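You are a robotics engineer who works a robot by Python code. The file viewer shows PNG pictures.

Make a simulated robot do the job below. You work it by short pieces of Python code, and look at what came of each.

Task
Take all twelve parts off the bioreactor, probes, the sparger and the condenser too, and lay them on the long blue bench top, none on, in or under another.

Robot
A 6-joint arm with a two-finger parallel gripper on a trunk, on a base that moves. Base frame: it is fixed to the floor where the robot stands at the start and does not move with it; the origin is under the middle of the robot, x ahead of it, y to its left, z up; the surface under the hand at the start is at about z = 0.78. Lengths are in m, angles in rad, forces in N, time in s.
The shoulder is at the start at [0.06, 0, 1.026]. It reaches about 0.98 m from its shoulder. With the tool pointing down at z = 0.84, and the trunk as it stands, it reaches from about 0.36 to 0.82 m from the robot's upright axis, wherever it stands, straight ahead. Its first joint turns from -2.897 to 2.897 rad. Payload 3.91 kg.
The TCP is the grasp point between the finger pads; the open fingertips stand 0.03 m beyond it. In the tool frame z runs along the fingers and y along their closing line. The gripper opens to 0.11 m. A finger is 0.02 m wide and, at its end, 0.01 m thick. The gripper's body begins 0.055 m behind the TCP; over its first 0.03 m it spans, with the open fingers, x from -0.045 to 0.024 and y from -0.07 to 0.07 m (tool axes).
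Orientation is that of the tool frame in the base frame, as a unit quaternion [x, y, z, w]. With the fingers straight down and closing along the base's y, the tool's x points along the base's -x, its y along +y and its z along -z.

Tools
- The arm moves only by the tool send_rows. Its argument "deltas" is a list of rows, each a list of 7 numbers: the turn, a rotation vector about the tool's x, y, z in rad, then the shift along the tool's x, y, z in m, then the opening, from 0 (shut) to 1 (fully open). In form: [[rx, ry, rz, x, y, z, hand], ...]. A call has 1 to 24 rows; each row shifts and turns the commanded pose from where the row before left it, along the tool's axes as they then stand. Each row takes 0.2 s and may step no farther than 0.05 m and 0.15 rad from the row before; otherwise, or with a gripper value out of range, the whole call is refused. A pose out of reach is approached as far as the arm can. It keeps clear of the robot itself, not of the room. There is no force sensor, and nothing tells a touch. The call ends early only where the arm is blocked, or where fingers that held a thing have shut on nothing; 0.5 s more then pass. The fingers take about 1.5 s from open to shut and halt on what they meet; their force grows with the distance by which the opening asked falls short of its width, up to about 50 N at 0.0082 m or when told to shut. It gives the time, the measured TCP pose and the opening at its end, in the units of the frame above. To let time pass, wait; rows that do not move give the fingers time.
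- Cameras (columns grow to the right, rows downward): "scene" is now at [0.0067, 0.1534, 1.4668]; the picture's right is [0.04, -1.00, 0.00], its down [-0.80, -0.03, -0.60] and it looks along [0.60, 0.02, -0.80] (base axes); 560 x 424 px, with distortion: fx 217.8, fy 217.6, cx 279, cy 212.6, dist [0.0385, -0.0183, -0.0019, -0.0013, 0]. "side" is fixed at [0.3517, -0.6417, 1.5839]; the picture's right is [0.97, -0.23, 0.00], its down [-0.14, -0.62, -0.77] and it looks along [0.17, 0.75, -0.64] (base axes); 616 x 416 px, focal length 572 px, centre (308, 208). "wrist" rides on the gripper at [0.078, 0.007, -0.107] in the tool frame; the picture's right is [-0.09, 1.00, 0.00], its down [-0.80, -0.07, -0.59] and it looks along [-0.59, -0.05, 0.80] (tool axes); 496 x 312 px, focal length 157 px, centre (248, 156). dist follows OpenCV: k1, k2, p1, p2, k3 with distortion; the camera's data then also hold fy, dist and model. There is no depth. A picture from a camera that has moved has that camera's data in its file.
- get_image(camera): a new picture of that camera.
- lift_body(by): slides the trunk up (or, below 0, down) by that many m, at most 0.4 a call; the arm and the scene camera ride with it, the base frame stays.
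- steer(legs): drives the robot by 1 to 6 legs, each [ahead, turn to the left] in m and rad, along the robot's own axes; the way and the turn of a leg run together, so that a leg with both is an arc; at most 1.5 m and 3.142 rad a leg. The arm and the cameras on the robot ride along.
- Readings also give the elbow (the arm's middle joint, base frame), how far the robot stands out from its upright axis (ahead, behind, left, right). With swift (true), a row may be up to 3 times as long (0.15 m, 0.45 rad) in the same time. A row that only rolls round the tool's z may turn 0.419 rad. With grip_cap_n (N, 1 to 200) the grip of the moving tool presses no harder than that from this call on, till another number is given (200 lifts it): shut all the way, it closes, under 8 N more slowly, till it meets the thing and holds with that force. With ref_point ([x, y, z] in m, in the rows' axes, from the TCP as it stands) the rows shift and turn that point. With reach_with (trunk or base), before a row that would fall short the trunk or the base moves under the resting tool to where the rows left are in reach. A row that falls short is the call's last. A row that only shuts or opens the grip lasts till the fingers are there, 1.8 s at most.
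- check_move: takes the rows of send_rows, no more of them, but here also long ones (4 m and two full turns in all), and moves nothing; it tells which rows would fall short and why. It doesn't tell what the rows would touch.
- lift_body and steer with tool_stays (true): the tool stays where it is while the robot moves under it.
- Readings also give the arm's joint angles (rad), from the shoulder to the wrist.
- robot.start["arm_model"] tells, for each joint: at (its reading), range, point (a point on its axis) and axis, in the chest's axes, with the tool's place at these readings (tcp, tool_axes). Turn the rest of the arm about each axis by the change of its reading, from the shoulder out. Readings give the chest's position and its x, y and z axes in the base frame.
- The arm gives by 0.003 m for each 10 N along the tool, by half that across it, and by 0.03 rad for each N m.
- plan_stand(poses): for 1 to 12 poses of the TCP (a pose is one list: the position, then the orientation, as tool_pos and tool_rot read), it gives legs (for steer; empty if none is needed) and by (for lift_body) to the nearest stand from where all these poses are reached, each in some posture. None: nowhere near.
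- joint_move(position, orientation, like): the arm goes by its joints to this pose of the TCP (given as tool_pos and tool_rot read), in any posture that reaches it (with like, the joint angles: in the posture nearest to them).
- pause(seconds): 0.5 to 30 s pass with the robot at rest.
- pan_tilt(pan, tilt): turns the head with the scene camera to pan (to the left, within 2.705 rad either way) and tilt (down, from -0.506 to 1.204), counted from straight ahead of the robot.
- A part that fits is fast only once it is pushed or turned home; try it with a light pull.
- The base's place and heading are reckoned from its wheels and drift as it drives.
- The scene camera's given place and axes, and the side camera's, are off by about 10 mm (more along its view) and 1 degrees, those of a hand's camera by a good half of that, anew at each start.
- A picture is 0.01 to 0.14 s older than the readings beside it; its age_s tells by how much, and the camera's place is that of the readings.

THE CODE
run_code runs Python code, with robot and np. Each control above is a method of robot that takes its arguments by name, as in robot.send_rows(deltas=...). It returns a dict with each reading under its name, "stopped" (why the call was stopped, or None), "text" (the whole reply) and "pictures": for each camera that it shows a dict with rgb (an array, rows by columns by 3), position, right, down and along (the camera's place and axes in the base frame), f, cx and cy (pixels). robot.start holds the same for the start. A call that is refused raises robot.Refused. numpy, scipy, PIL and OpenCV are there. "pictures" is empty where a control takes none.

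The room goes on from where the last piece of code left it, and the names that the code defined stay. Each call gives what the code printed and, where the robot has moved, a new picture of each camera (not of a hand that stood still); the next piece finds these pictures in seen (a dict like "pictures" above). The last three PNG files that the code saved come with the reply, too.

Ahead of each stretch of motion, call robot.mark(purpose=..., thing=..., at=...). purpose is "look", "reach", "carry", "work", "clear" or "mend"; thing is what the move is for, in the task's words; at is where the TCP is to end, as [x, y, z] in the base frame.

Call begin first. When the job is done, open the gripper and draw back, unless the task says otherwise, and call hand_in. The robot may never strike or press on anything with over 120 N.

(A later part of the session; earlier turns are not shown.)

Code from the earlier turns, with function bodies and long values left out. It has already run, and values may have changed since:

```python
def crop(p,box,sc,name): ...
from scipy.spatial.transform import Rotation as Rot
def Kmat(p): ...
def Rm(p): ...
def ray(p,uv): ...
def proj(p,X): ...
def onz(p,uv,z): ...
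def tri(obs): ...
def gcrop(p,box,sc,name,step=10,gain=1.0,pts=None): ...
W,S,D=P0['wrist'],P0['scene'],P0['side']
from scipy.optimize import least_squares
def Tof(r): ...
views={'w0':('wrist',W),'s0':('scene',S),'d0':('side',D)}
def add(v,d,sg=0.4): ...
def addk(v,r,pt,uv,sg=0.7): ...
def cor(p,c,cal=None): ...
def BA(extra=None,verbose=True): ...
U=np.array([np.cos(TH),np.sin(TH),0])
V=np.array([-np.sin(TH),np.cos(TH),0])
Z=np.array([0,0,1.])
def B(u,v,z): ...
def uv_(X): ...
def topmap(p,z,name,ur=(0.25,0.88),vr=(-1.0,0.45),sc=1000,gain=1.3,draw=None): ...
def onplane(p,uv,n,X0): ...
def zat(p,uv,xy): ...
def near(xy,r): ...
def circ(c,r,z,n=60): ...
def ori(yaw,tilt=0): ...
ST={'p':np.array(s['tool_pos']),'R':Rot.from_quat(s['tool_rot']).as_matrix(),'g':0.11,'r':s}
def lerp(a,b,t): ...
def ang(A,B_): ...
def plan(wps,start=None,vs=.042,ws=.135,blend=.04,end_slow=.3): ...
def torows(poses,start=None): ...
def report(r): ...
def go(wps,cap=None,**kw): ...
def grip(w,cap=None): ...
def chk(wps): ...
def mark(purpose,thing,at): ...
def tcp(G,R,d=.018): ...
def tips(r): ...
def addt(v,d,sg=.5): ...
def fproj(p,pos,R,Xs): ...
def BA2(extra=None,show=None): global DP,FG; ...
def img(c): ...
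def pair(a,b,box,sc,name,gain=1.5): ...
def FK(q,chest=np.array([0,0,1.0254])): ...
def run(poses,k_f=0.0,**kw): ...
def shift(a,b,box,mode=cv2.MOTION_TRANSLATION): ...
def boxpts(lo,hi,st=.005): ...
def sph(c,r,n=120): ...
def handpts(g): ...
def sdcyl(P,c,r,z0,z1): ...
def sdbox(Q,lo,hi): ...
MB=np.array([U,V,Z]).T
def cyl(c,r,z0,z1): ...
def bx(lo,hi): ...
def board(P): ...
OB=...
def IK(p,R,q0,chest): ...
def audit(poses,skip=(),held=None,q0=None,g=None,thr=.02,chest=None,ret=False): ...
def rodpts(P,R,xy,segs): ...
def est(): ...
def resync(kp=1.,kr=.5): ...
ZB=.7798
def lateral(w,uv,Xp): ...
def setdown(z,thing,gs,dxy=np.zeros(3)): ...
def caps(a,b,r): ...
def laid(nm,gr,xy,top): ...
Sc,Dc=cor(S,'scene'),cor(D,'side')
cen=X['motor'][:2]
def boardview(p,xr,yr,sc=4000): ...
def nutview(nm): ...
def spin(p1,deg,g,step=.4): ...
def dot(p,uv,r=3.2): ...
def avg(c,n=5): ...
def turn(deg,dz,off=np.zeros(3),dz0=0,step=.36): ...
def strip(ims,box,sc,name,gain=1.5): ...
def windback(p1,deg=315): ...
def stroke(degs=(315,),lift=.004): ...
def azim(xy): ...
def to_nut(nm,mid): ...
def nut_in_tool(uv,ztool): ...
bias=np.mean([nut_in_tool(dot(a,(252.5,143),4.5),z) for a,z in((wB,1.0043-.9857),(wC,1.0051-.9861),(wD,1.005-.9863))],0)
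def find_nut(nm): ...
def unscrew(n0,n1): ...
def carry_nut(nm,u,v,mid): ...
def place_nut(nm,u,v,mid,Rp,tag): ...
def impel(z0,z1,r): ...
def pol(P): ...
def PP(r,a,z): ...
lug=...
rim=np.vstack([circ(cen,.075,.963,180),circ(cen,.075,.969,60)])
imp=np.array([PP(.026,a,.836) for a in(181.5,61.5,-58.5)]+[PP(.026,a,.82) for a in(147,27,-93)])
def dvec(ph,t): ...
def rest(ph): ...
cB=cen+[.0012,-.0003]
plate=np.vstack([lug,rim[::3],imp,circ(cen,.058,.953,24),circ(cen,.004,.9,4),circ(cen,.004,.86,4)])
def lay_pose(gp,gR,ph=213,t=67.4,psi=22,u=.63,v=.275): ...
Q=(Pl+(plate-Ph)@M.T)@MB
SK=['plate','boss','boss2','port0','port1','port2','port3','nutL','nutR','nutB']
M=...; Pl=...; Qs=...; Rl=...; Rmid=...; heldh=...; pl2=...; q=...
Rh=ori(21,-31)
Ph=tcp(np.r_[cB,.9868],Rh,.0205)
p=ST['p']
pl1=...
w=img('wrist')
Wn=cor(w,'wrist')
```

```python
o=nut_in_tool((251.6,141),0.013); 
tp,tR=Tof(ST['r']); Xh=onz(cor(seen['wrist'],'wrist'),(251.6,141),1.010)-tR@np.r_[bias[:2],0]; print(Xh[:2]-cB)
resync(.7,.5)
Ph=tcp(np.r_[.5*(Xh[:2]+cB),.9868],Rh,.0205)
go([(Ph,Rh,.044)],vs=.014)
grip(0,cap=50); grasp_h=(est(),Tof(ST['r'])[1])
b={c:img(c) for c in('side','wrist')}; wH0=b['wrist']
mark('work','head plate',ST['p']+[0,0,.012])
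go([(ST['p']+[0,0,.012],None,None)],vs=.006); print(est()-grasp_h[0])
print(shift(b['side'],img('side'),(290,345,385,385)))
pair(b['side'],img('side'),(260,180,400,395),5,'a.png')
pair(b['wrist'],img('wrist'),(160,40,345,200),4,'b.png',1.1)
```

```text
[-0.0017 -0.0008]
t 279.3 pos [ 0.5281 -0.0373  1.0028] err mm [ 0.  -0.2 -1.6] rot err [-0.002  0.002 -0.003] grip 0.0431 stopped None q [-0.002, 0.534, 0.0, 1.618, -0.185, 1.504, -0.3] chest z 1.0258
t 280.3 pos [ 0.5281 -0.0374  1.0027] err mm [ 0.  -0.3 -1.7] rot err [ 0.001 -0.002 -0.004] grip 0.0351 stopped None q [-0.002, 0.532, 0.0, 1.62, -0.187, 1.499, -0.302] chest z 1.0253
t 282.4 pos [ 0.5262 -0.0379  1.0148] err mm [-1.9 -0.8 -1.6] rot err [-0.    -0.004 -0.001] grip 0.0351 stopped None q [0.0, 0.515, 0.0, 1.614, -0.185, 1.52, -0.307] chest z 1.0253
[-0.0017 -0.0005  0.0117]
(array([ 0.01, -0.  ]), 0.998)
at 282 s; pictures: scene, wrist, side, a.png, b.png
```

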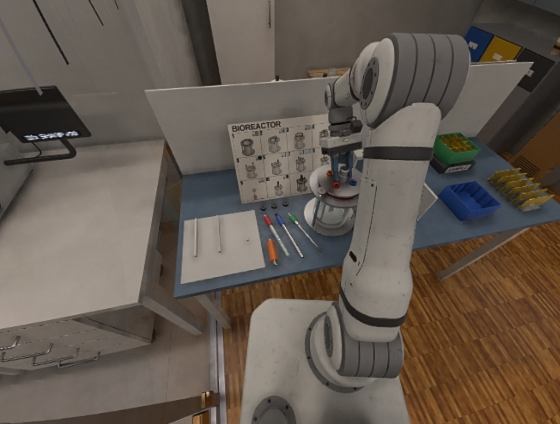

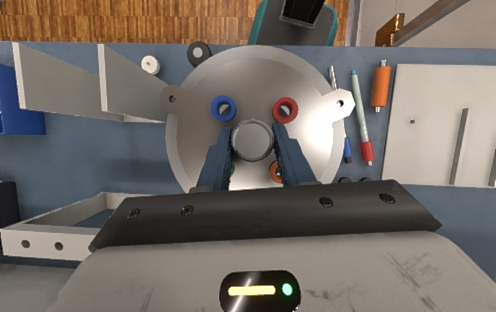

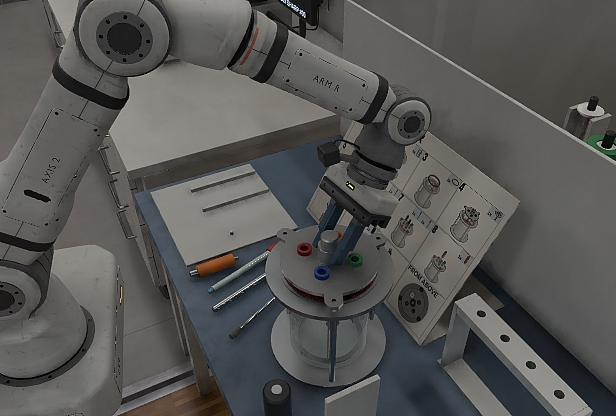

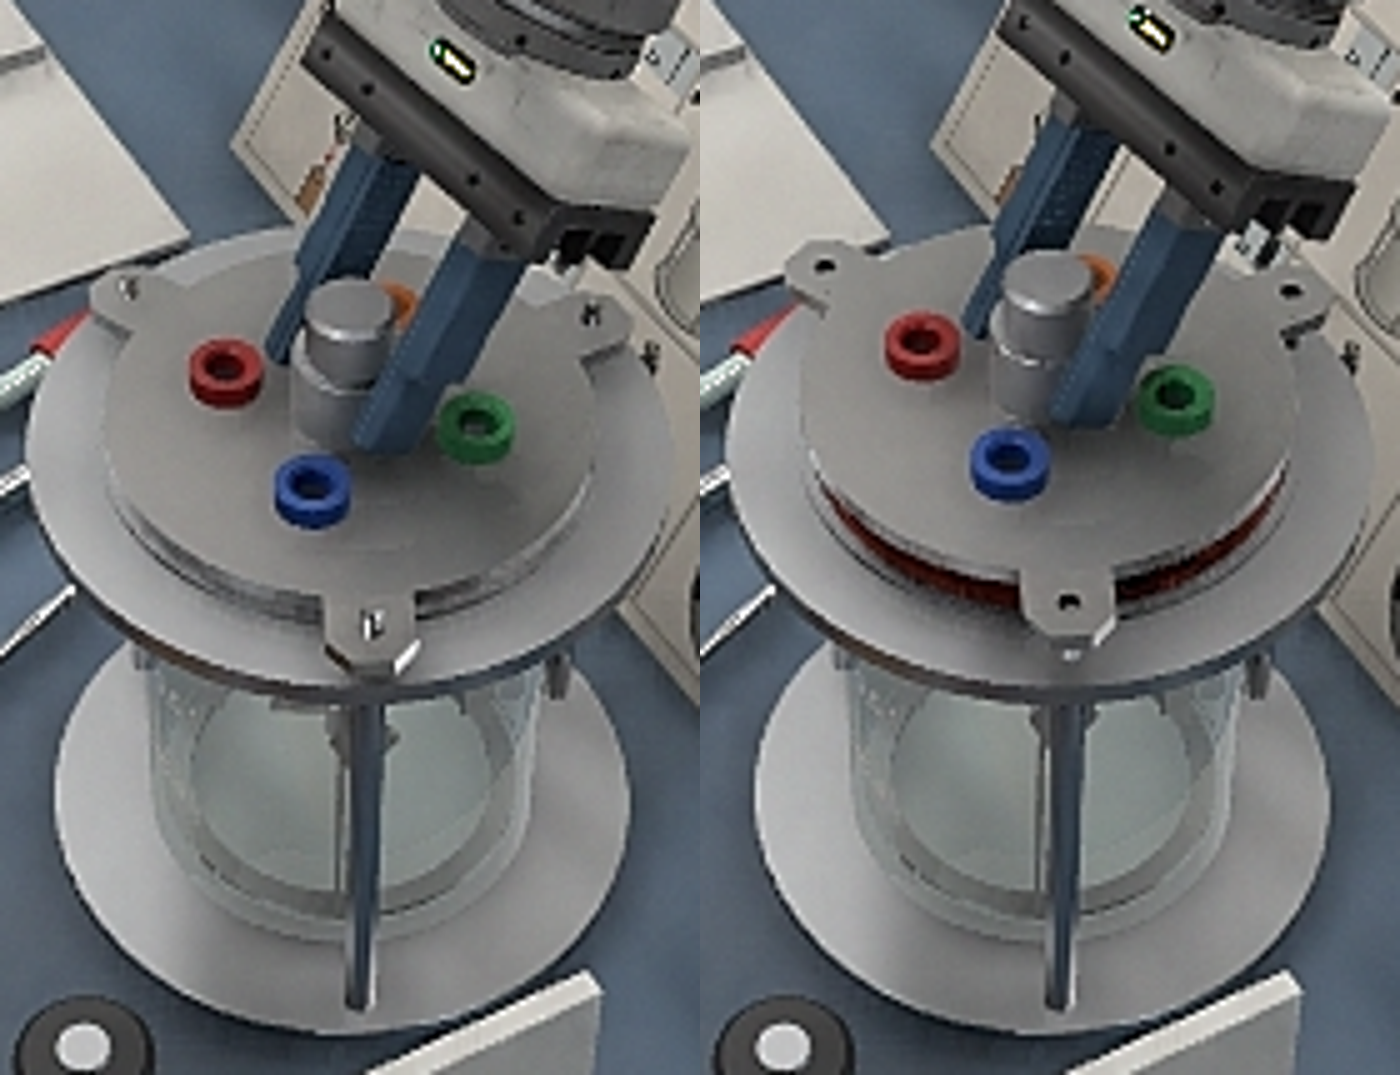

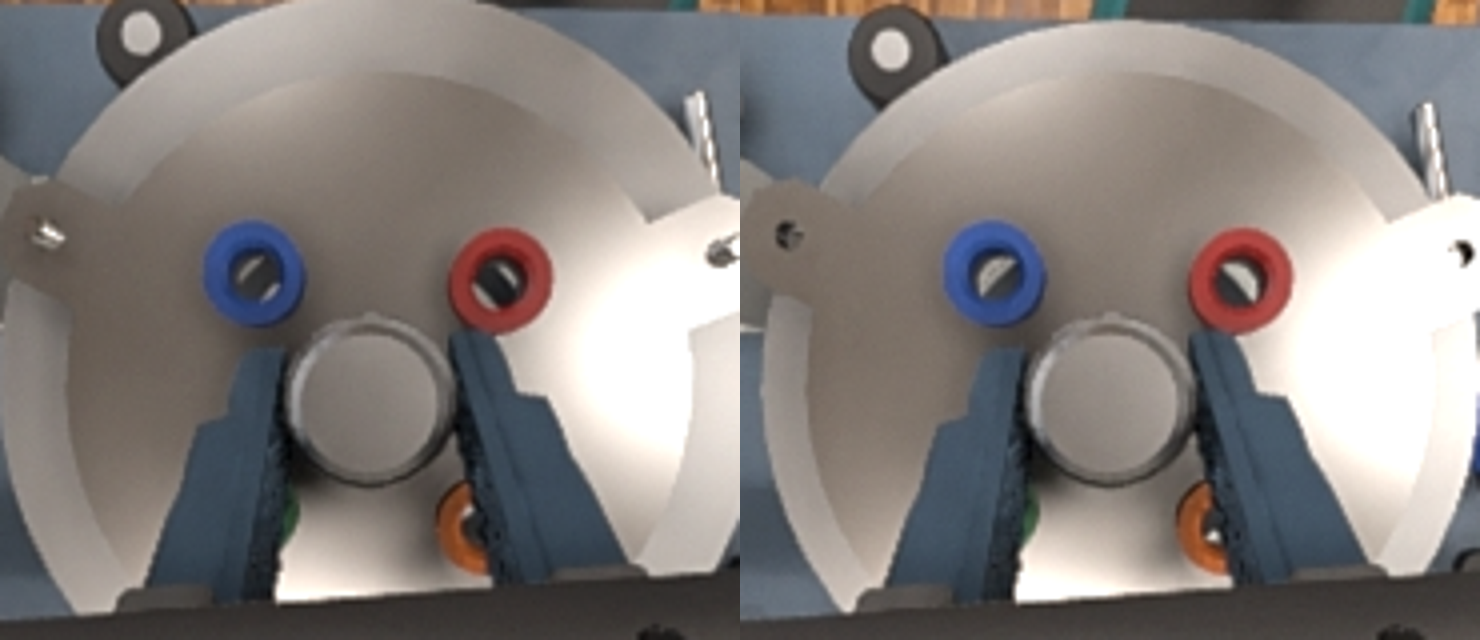

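```python
chk([(ST['p']+[0,0,.175],None,None)])
mark('work','head plate',ST['p']+[0,0,.175])
go([(ST['p']+[.001,0,.175],None,None)],vs=.022)
d=img('side'); print(shift(D,d,(290,345,385,385)),shift(wH0,img('wrist'),(210,94,300,124)))
gcrop(avg('side'),(260,150,400,335),7,'a.png',gain=1.7)
gcrop(avg('scene'),(300,105,400,215),9,'b.png',gain=1.4)
for k in SK[:7]: del OB[k]
OB['ring']=cyl(cen,.072,.95,.964)
resync(1,.5)
Pl,Rl,M=lay_pose(*grasp_h,psi=11,u=.628,v=.28); heldh=(plate-grasp_h[0])@grasp_h[1]
Rmid=lerp((Ph,Rh,0),(Pl,Rl,0),.4)[1]
pl2=plan([(B(.48,.08,1.18),Rmid,None,.08),(B(.57,.28,1.04),Rl,None,.06),(Pl+[0,0,.05],None,None,.02),(Pl+[0,0,.015],None,None)],vs=.035,ws=.09)
audit(pl2,held=heldh,thr=.04,g=.035); print(robot.check_move(deltas=torows(pl2))['text'])
```

```text
every row is in reach
t 284.9 pos [ 0.5256 -0.0358  1.1901] err mm [-3.5  1.3 -1.3] rot err [-0.    -0.004 -0.001] grip 0.0351 stopped None q [-0.002, 0.403, 0.0, 1.3, -0.197, 1.937, -0.386] chest z 1.0253
(array([ 0.07, -0.07]), 0.957) (array([ 0.56, -0.09]), 0.627)
22 rows; clear: [(('held', 'bench'), (15.0), 21), (('held', 'nutL'), (33.4), 1), (('held', 'board'), (36.2), 21), (('held', 'ring'), (39.1), 2)]
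  ik err 0.0000 qmin [-0.85  0.1   0.    1.3  -1.44  0.26 -0.39] qmax [-0.    0.64  0.    1.9   0.05  1.94  2.11] maxstep [0.07 0.07 0.   0.06 0.21 0.13 0.25]
every row is in reach
at 285 s; pictures: scene, wrist, side, a.png, b.png
```

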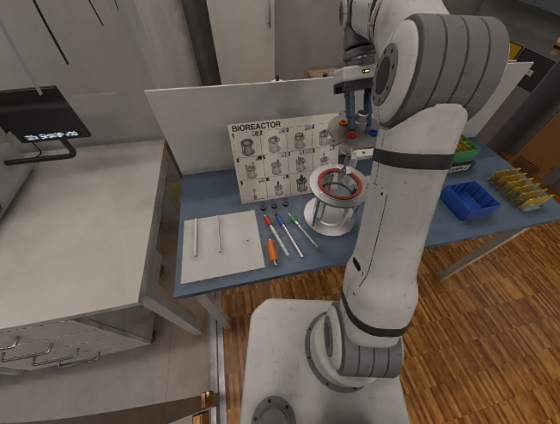

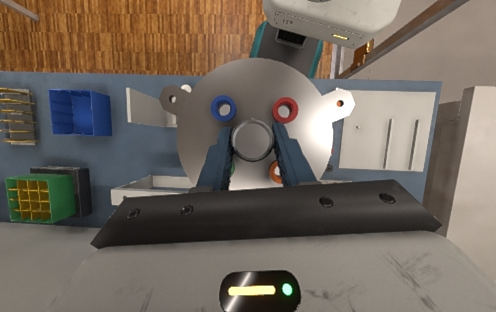

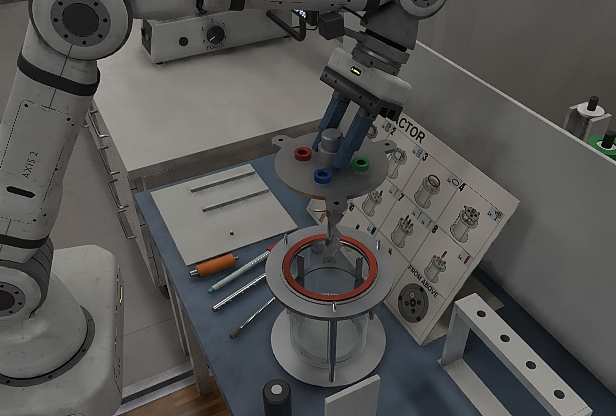

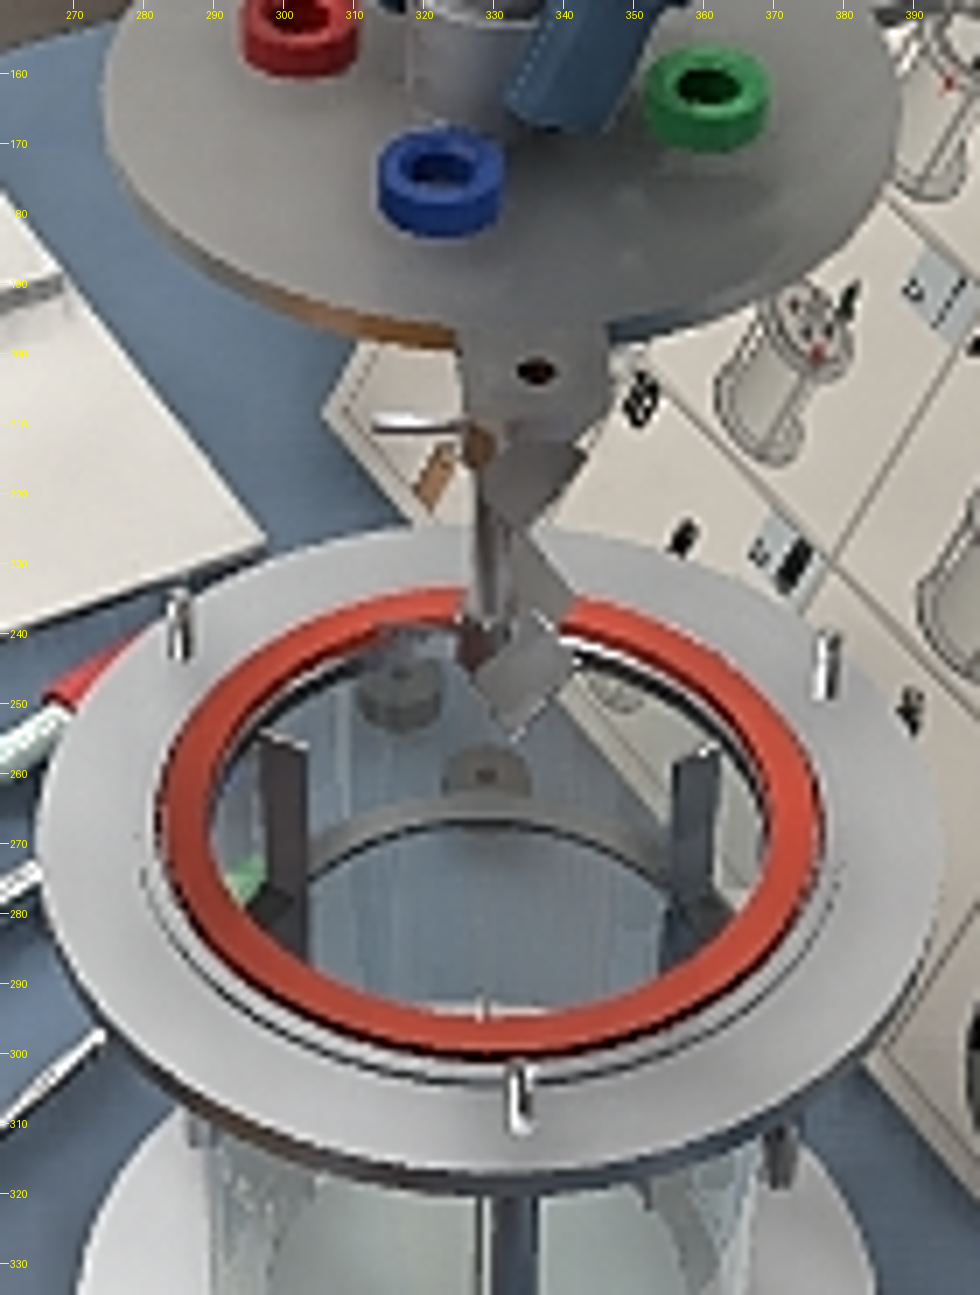

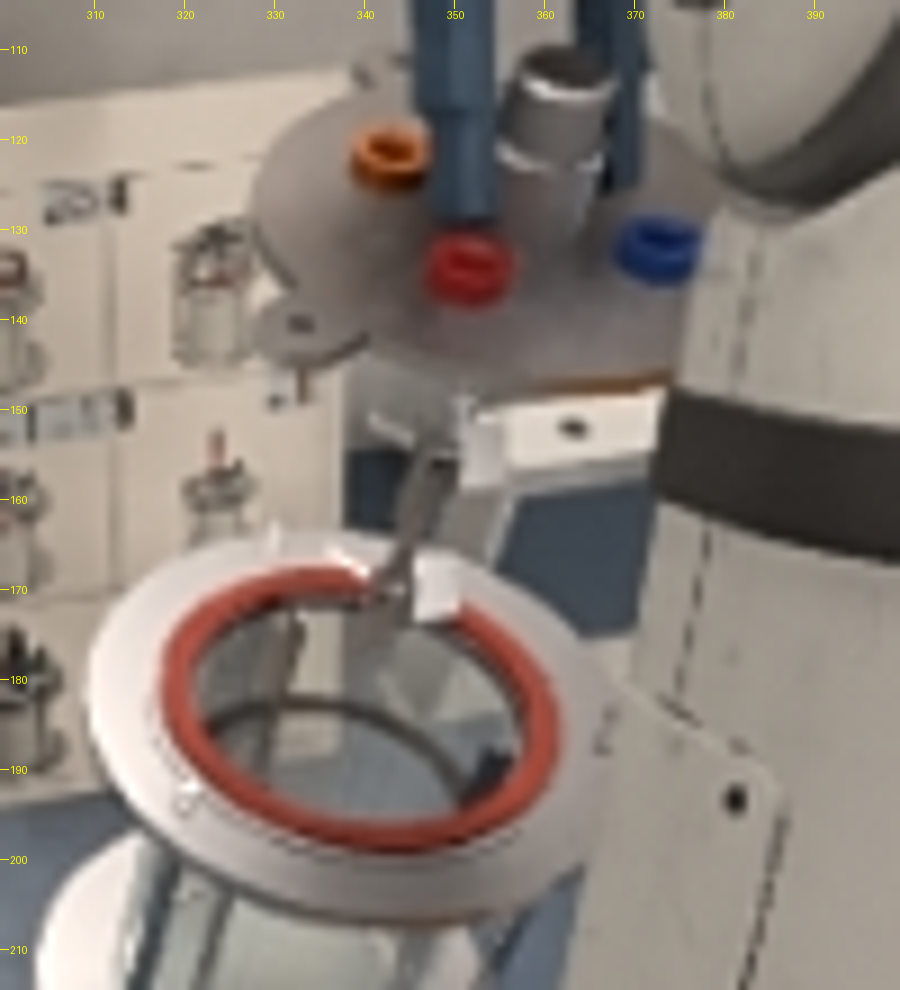

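```python
mark('carry','head plate',Pl)
run(pl2); print(est()-ST['p'])
tp,tR=est(),Tof(ST['r'])[1]; Pw=tp+heldh@tR.T
nl=len(lug); nr=len(rim[::3])
print('lowest lug,rim,imp',Pw[:nl,2].min()-ZB,Pw[nl:nl+nr,2].min()-ZB,Pw[nl+nr:nl+nr+6,2].min()-ZB)
w=img('wrist'); pair(wH0,w,(150,40,365,200),3,'b.png',1.2)
sc_=img('scene'); gcrop(avg('scene'),(175,140,265,220),12,'a.png',gain=1.6,pts=proj(cor(sc_,'scene'),Pw[:nl+nr+6]))
gcrop(avg('side'),(250,100,360,220),9,'c.png',gain=1.6,pts=proj(Dc,Pw[:nl+nr+6]))
```

```text
t 289.8 pos [0.5381 0.4199 0.889 ] err mm [ 1.3 -1.4  0.2] rot err [-0.005  0.017  0.002] grip 0.0349 stopped None q [-0.799, 0.637, 0.0, 1.852, -1.346, 0.253, 2.016] chest z 1.0261
[ 0.0016 -0.0013  0.0005]
lowest lug,rim,imp 0.016423881938615104 0.015564148267379507 0.012970071445444264
at 290 s; pictures: scene, wrist, side, b.png, a.png, c.png
```

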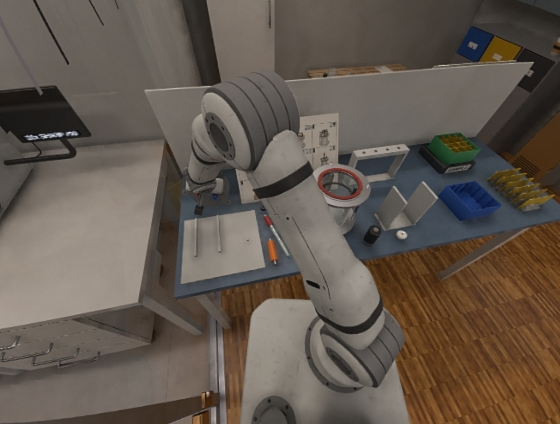

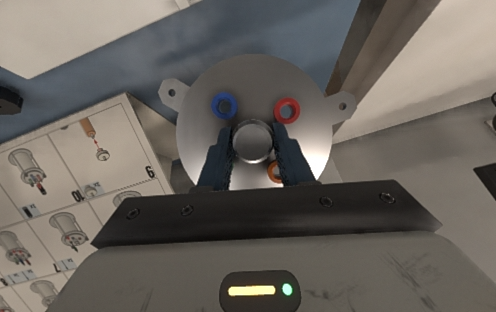

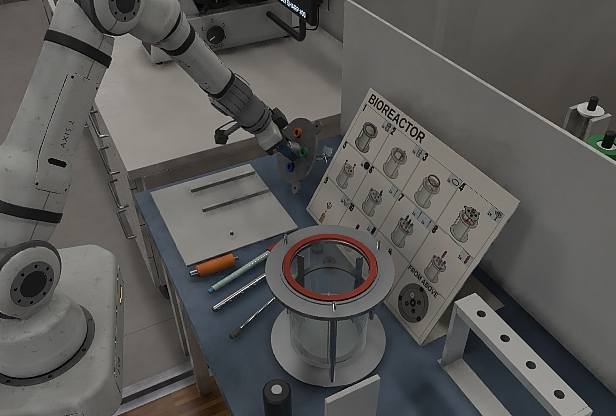

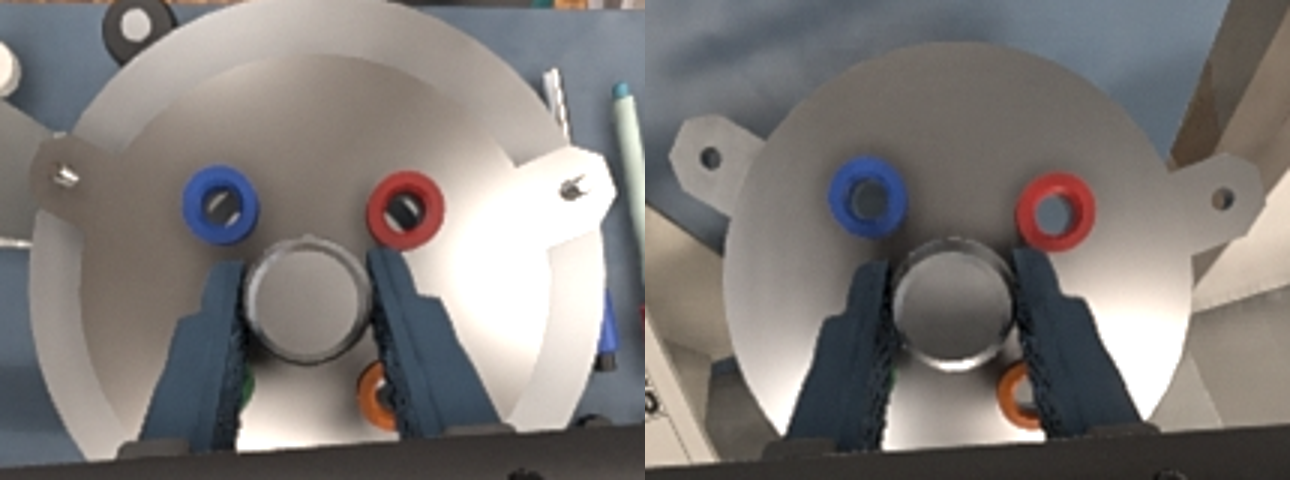

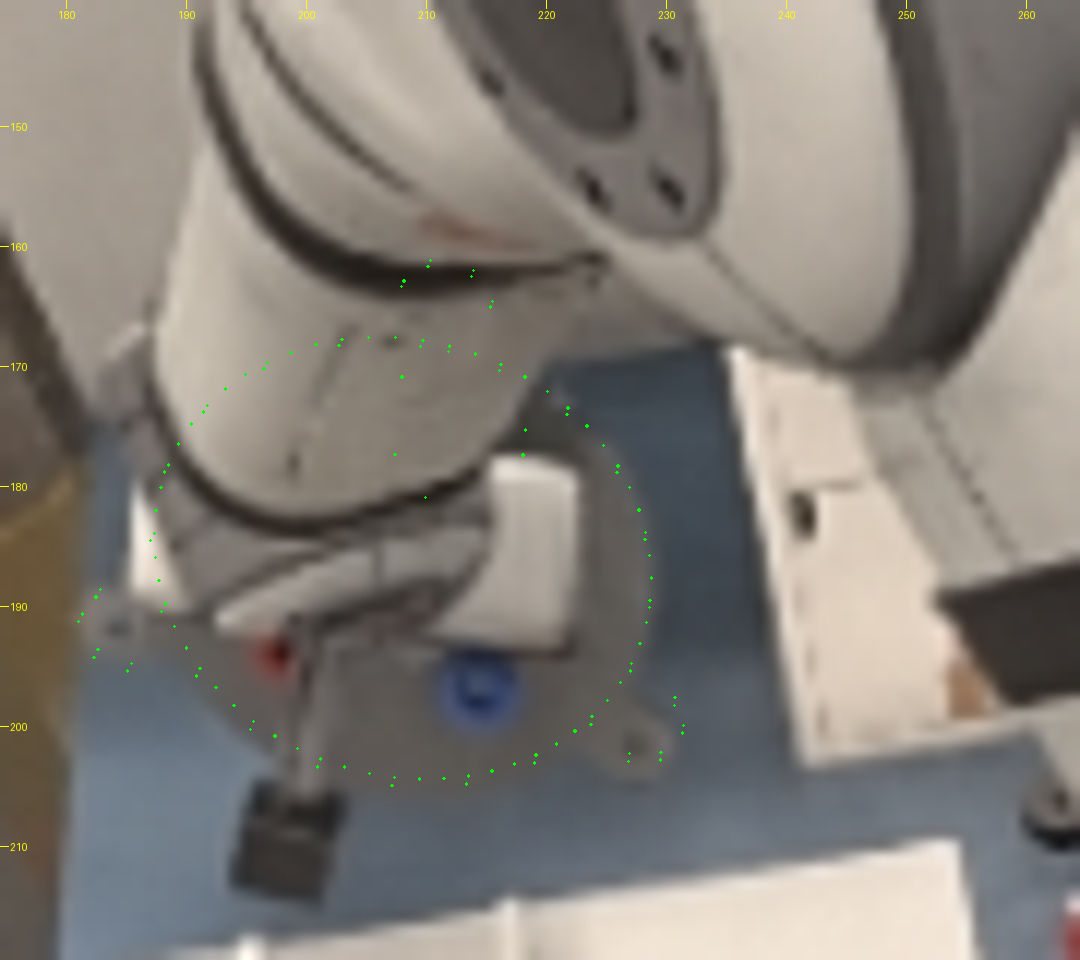

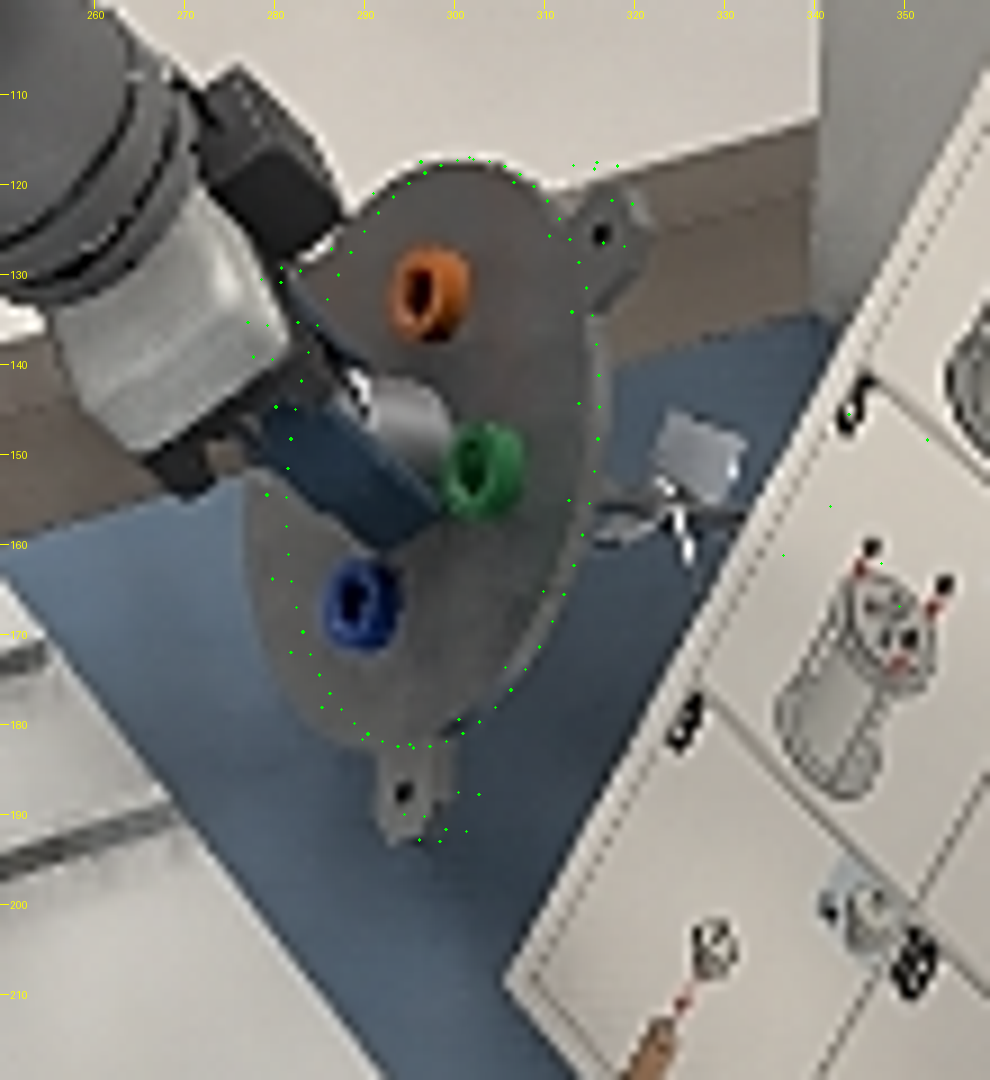

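```python
W0c=cor(wH0,'wrist'); W1c=cor(seen['wrist'],'wrist')
f3=lambda x,y:(150+x/3-.5,40+y/3-.5)
old={'blue':(f3(220.5,205),.976),'red':(f3(405.5,209),.976),'R':(f3(63,175),.969),'L':(f3(570,189),.969),'boss':(f3(307,302),1.011)}
new={'blue':f3(868.5-645,196.5),'red':f3(1056-645,211),'R':f3(710-645,158),'L':f3(1222.5-645,199),'boss':f3(953-645,310)}
PM={k:onz(W0c,uv,z) for k,(uv,z) in old.items()}; print({k:pol(v) for k,v in PM.items()})
PM.update(orange=PP(.04,59,.976),green=PP(.04,329,.976),B=PP(.088,14,.968))
sd_={'blue':(288.8,166.5),'green':(302,151.5),'orange':(296.2,132),'R':(294.3,187.8),'B':(316.3,125.6)}
M0=Tof(ST['r'])[1]@grasp_h[1].T; tp=est()
def place(x,P): return tp+x[:3]+(P-grasp_h[0])@(Rot.from_rotvec(x[3:6]).as_matrix()@M0).T
def rs(x): return np.r_[np.ravel([proj(W1c,place(x,PM[k]))[0]-uv for k,uv in new.items()]),np.ravel([proj(Dc,place(x,PM[k]))[0]+x[6:8]-uv for k,uv in sd_.items()]),x[6:8]*.3]
so=least_squares(rs,np.zeros(8)); print(so.x,so.fun.round(1))
Pw=place(so.x,plate)
print('lowest lug,rim,imp',Pw[:nl,2].min()-ZB,Pw[nl:nl+nr,2].min()-ZB,Pw[nl+nr:nl+nr+6,2].min()-ZB); print((Pw@MB).min(0),(Pw@MB).max(0))
Mn=Rot.from_rotvec(so.x[3:6]).as_matrix()@M0; dn=Mn.T@-Z; print('phi,tilt',np.degrees(np.arctan2(dn[1],dn[0]))%360,np.degrees(np.arccos(-dn[2])))
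```

```text
{'blue': (np.float64(0.0411), np.float64(-122.0)), 'red': (np.float64(0.0414), np.float64(150.7)), 'R': (np.float64(0.0906), np.float64(-101.4)), 'L': (np.float64(0.0894), np.float64(129.9)), 'boss': (np.float64(0.0012), np.float64(-166.0))}
[ 0.0032  0.0017 -0.0009  0.0423  0.0743 -0.0029 -1.0987 -0.3297] [ 0.3  0.5  0.   0.2 -0.2 -0.3 -0.  -0.2 -0.1 -0.2 -0.2  0.1  0.1 -0.1 -0.1 -0.2  0.2  0.5  0.2 -0.2 -0.3 -0.1]
lowest lug,rim,imp 0.012058863737025027 0.014753073190829191 0.0011695819363285453
[0.6165 0.2041 0.781 ] [0.7981 0.3792 0.9481]
phi,tilt 216.4868442168996 62.719135865419815
at 290 s; pictures: none, as the robot has not moved
```

```python
dt=Mn@dvec(213,np.radians(67.4)); ax=np.cross(dt,-Z); dR=Rot.from_rotvec(ax/np.linalg.norm(ax)*np.arcsin(np.linalg.norm(ax))).as_matrix()
piv=Pw[nl+nr:nl+nr+6][Pw[nl+nr:nl+nr+6,2].argmin()]
P2=piv+(Pw-piv)@dR.T; dz=ZB-P2[:,2].min(); print(P2[:nl,2].min()-ZB,P2[nl:nl+nr,2].min()-ZB,dz)
dp=piv+dR@(tp-piv)+[0,0,dz-.001]-tp; print(dp,Rot.from_matrix(dR).as_rotvec())
b={c:seen[c] for c in('side','wrist')}
go([(ST['p']+dp,dR@ST['R'],None)],vs=.005,ws=.03); print(est()-tp-dp)
pair(b['wrist'],img('wrist'),(150,40,365,200),3,'b.png',1.3); pair(b['side'],img('side'),(255,100,345,210),7,'a.png',1.7)
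```

```text
0.0018408589690653843 0.0010868219669682988 -0.0009608713163213878
[-0.0093  0.0038 -0.0158] [-0.0375 -0.0912  0.    ]
t 291.8 pos [0.5295 0.4241 0.8728] err mm [ 1.9 -1.  -0.2] rot err [0.001 0.003 0.003] grip 0.0349 stopped None q [-0.846, 0.67, 0.0, 1.892, -1.752, 0.361, 2.423] chest z 1.0261
[ 0.0007 -0.0001 -0.0001]
at 292 s; pictures: scene, wrist, side, b.png, a.png
```

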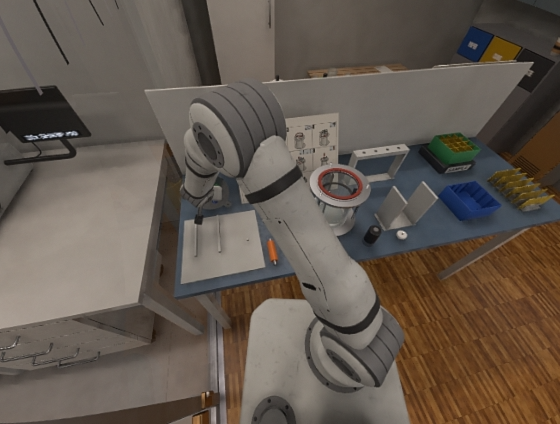

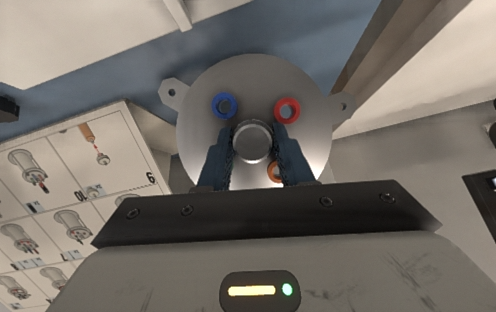

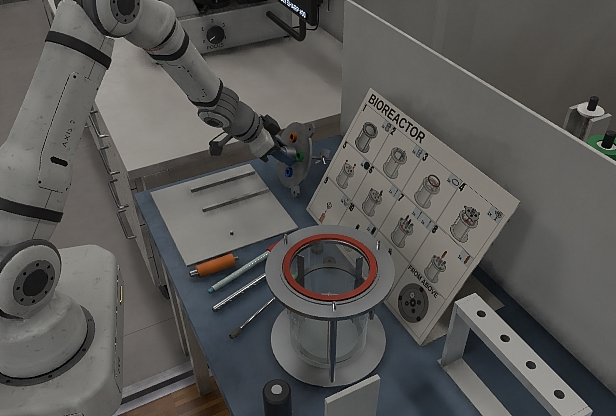

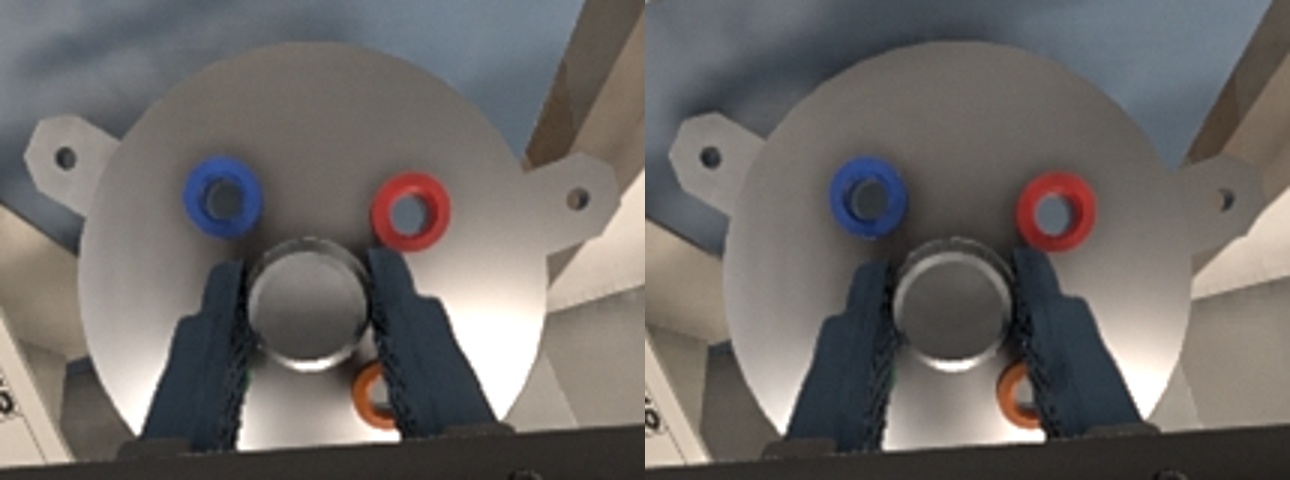

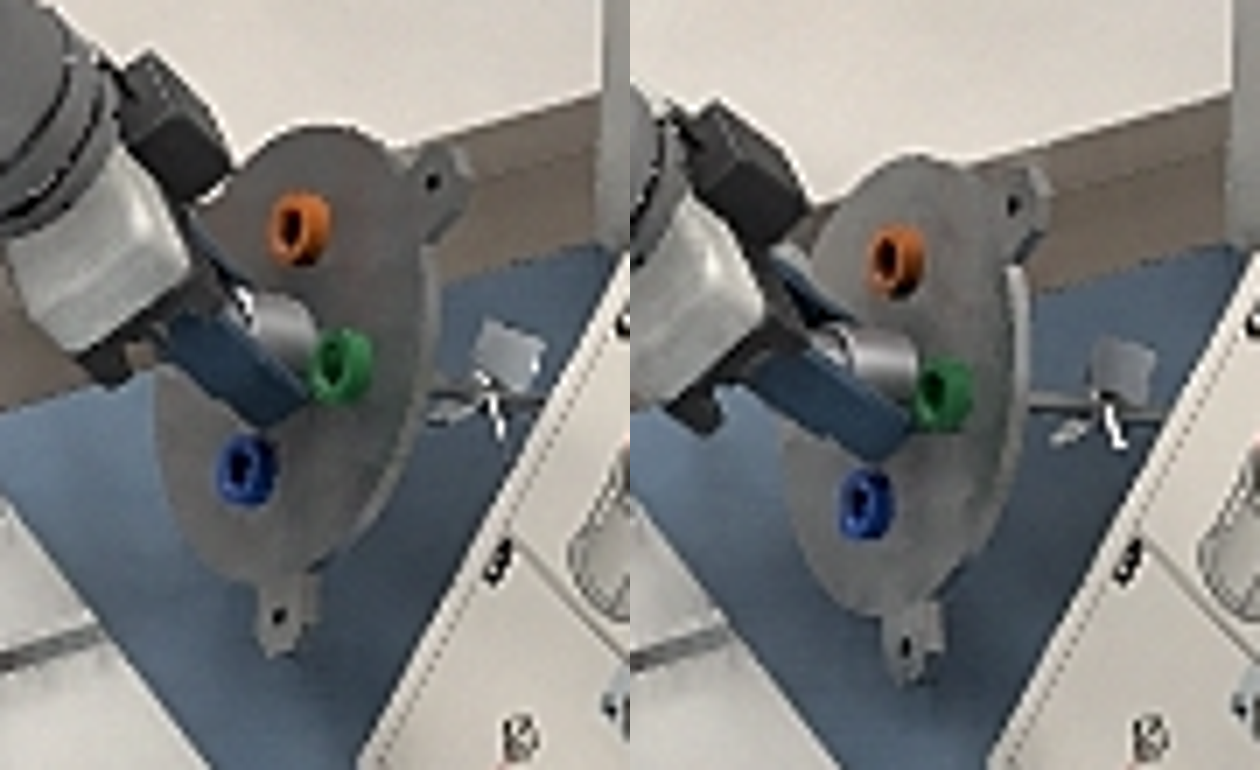

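```python
b={c:seen[c] for c in('side','wrist')}
mark('clear','head plate',ST['p']-.06*ST['R'][:,2])
p=ST['p']-[0,0,.0015]
run([(p,ST['R'],0),(p,ST['R'],.032),(p,ST['R'],.037),(p,ST['R'],.046)])
pair(b['wrist'],img('wrist'),(150,40,365,200),3,'b.png',1.3); pair(b['side'],img('side'),(255,100,345,210),7,'a.png',1.7)
dV=avg('side'); sV=avg('scene'); scV=img('scene')
gcrop(dV,(270,220,390,320),10,'c.png',gain=1.7,step=5)
```

```text
t 293.8 pos [0.5308 0.4243 0.8709] err mm [ 3.2 -0.8 -0.6] rot err [0.    0.001 0.004] grip 0.0461 stopped None q [-0.848, 0.675, 0.0, 1.887, -1.758, 0.363, 2.426] chest z 1.0257
at 294 s; pictures: scene, wrist, side, b.png, a.png, c.png
```

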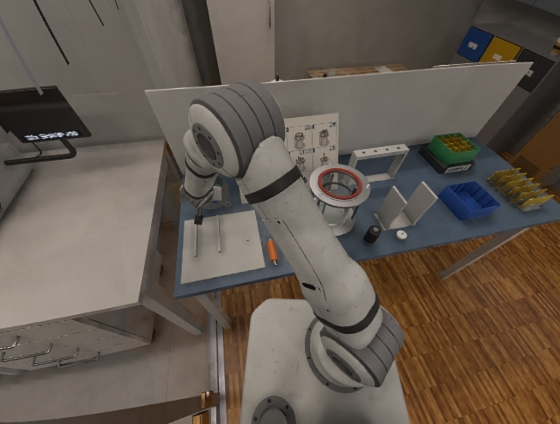

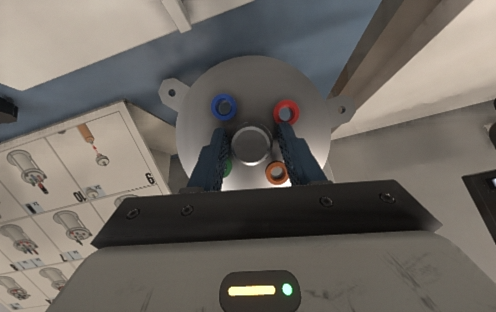

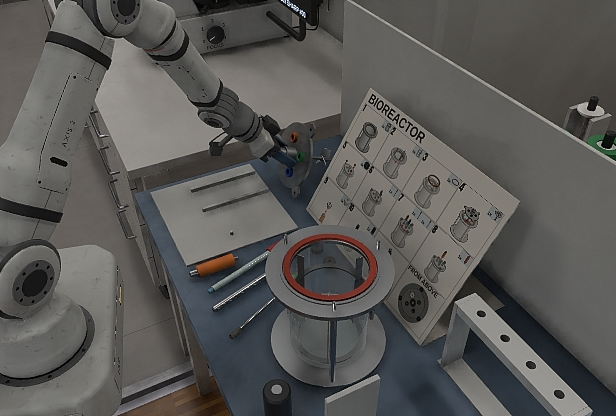

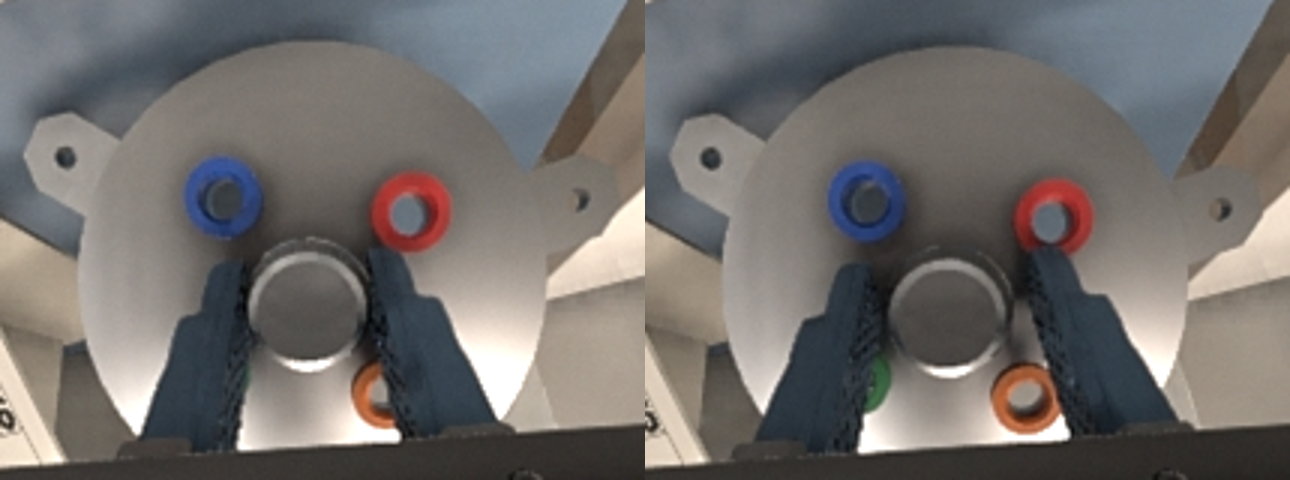

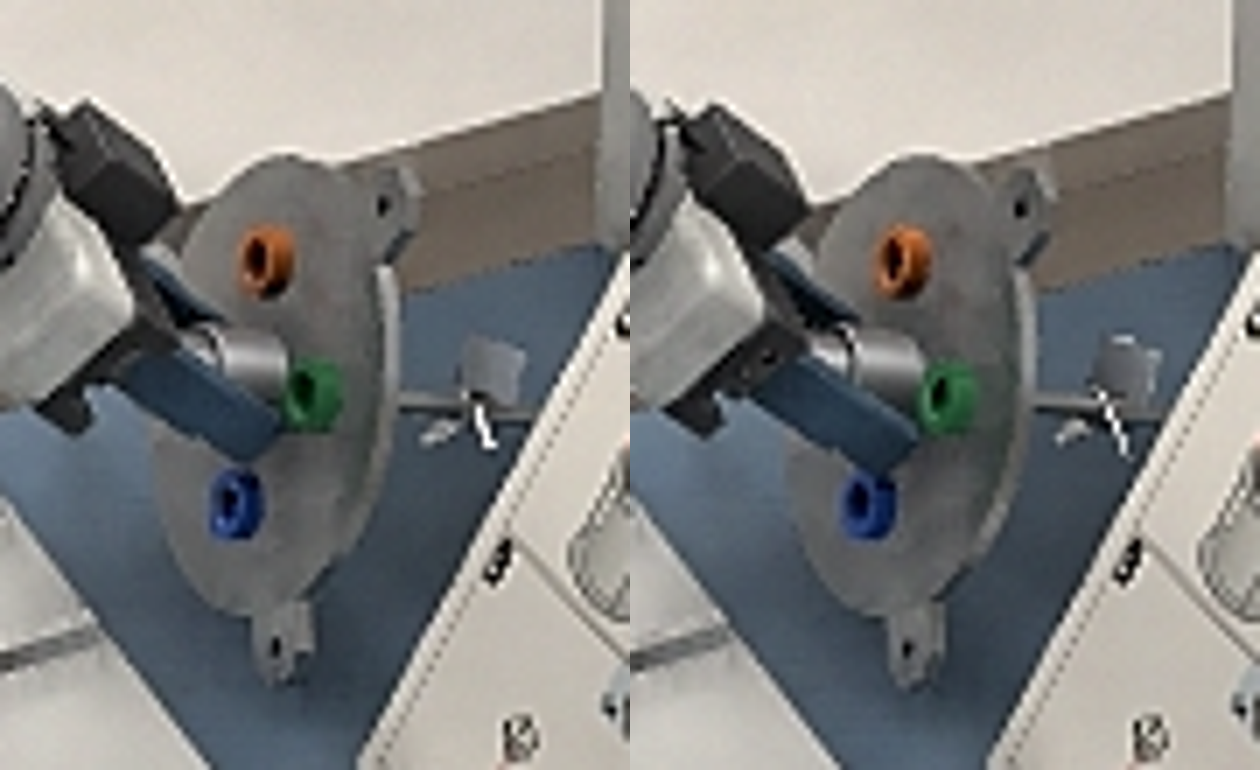

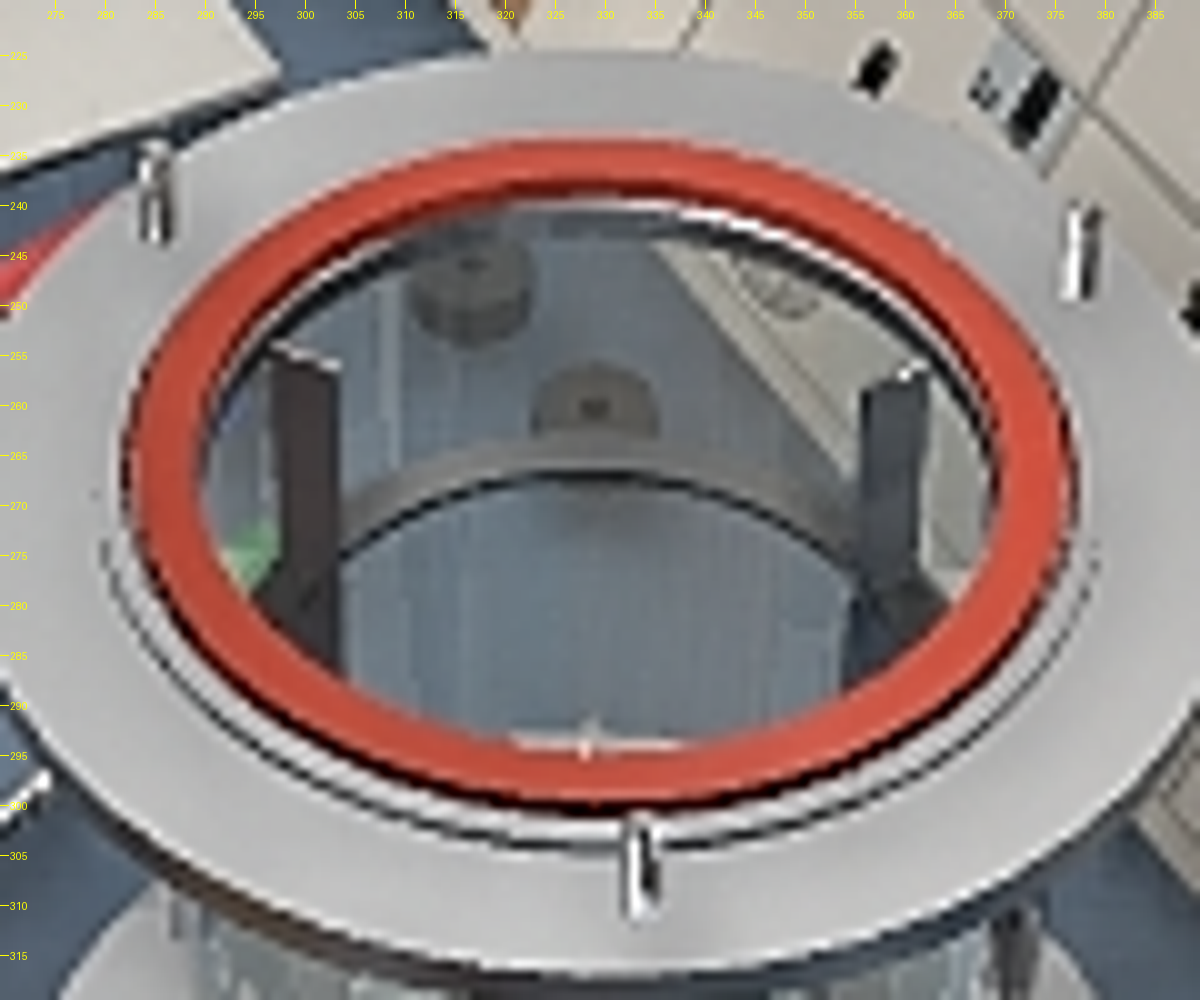

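```python
from scipy.ndimage import map_coordinates
def radial_prof(p,rgb,z,angs,rs_):
    out=[]
    for a in angs:
        uv=fproj(p,p['position'],Rm(p),np.array([PP(r,a,z) for r in rs_]))
        out.append(np.stack([map_coordinates(rgb[...,c].astype(float),[uv[:,1],uv[:,0]],order=1) for c in range(3)],-1))
    return np.array(out)
def ring_edges(p,rgb,angs,z=.963):
    rs_=np.arange(.054,.082,.0002); Pf=radial_prof(p,rgb,z,angs,rs_); E=[]
    for a,pf in zip(angs,Pf):
        red=pf[:,0]-pf[:,1]; m=red.max()
        if m<30: continue
        idx=np.where(red>.55*m)[0]
        E.append((proj(p,PP(rs_[idx[0]],a,z))[0],proj(p,PP(rs_[idx[-1]],a,z))[0]))
    return np.array(E)
Ed=ring_edges(Dc,dV,np.arange(0,360,6)); ScV=cor(scV,'scene'); Es=ring_edges(ScV,sV,np.arange(0,360,10))
def rr(x):
    o=[]
    for p,E,wg in((Dc,Ed,1),(ScV,Es,.5)):
        for j in(0,1): o+=[wg*(np.linalg.norm(onz(p,uv,x[2])[:2]-x[:2])-x[3+j])*1e3 for uv in E[:,j]]
    return o
so=least_squares(rr,np.r_[cen,.963,.062,.073],loss='soft_l1'); print(so.x,cen,np.std(so.fun))
ims=[]
for v in('w5','w6'):
    p=cor(views[v][1],'wrist'); d=p['position'][:2]-cen; a0=np.degrees(np.arctan2(d[1],d[0])); print(p['position'],np.linalg.norm(d))
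    pts=np.array([PP(r,a0+da,z) for da in range(-30,31,5) for r,z in((.099,.951),(.099,.958),(.077,.958),(.077,.960),(.075,.963),(.075,.969))])
    gcrop(views[v][1],(225,28,315,100),14,'a.png' if v=='w5' else 'b.png',gain=1.5,step=5,pts=proj(p,pts))
gcrop(dV,(270,220,390,320),10,'c.png',gain=1.7,step=5,pts=proj(Dc,np.vstack([circ(cen,.0625,.963),circ(cen,.0725,.963),circ(cen,.077,.96),circ(cen,.099,.958),circ(cen,.061,.96)])))
```

```text
[ 0.5178 -0.0406  0.9624  0.0615  0.0722] [ 0.5179 -0.0402] 0.822009043869416
[ 0.3942 -0.1894  1.0246] 0.19382323103394475
[ 0.6066 -0.2017  1.0281] 0.1842392186461629
at 294 s; pictures: a.png, b.png, c.png
```

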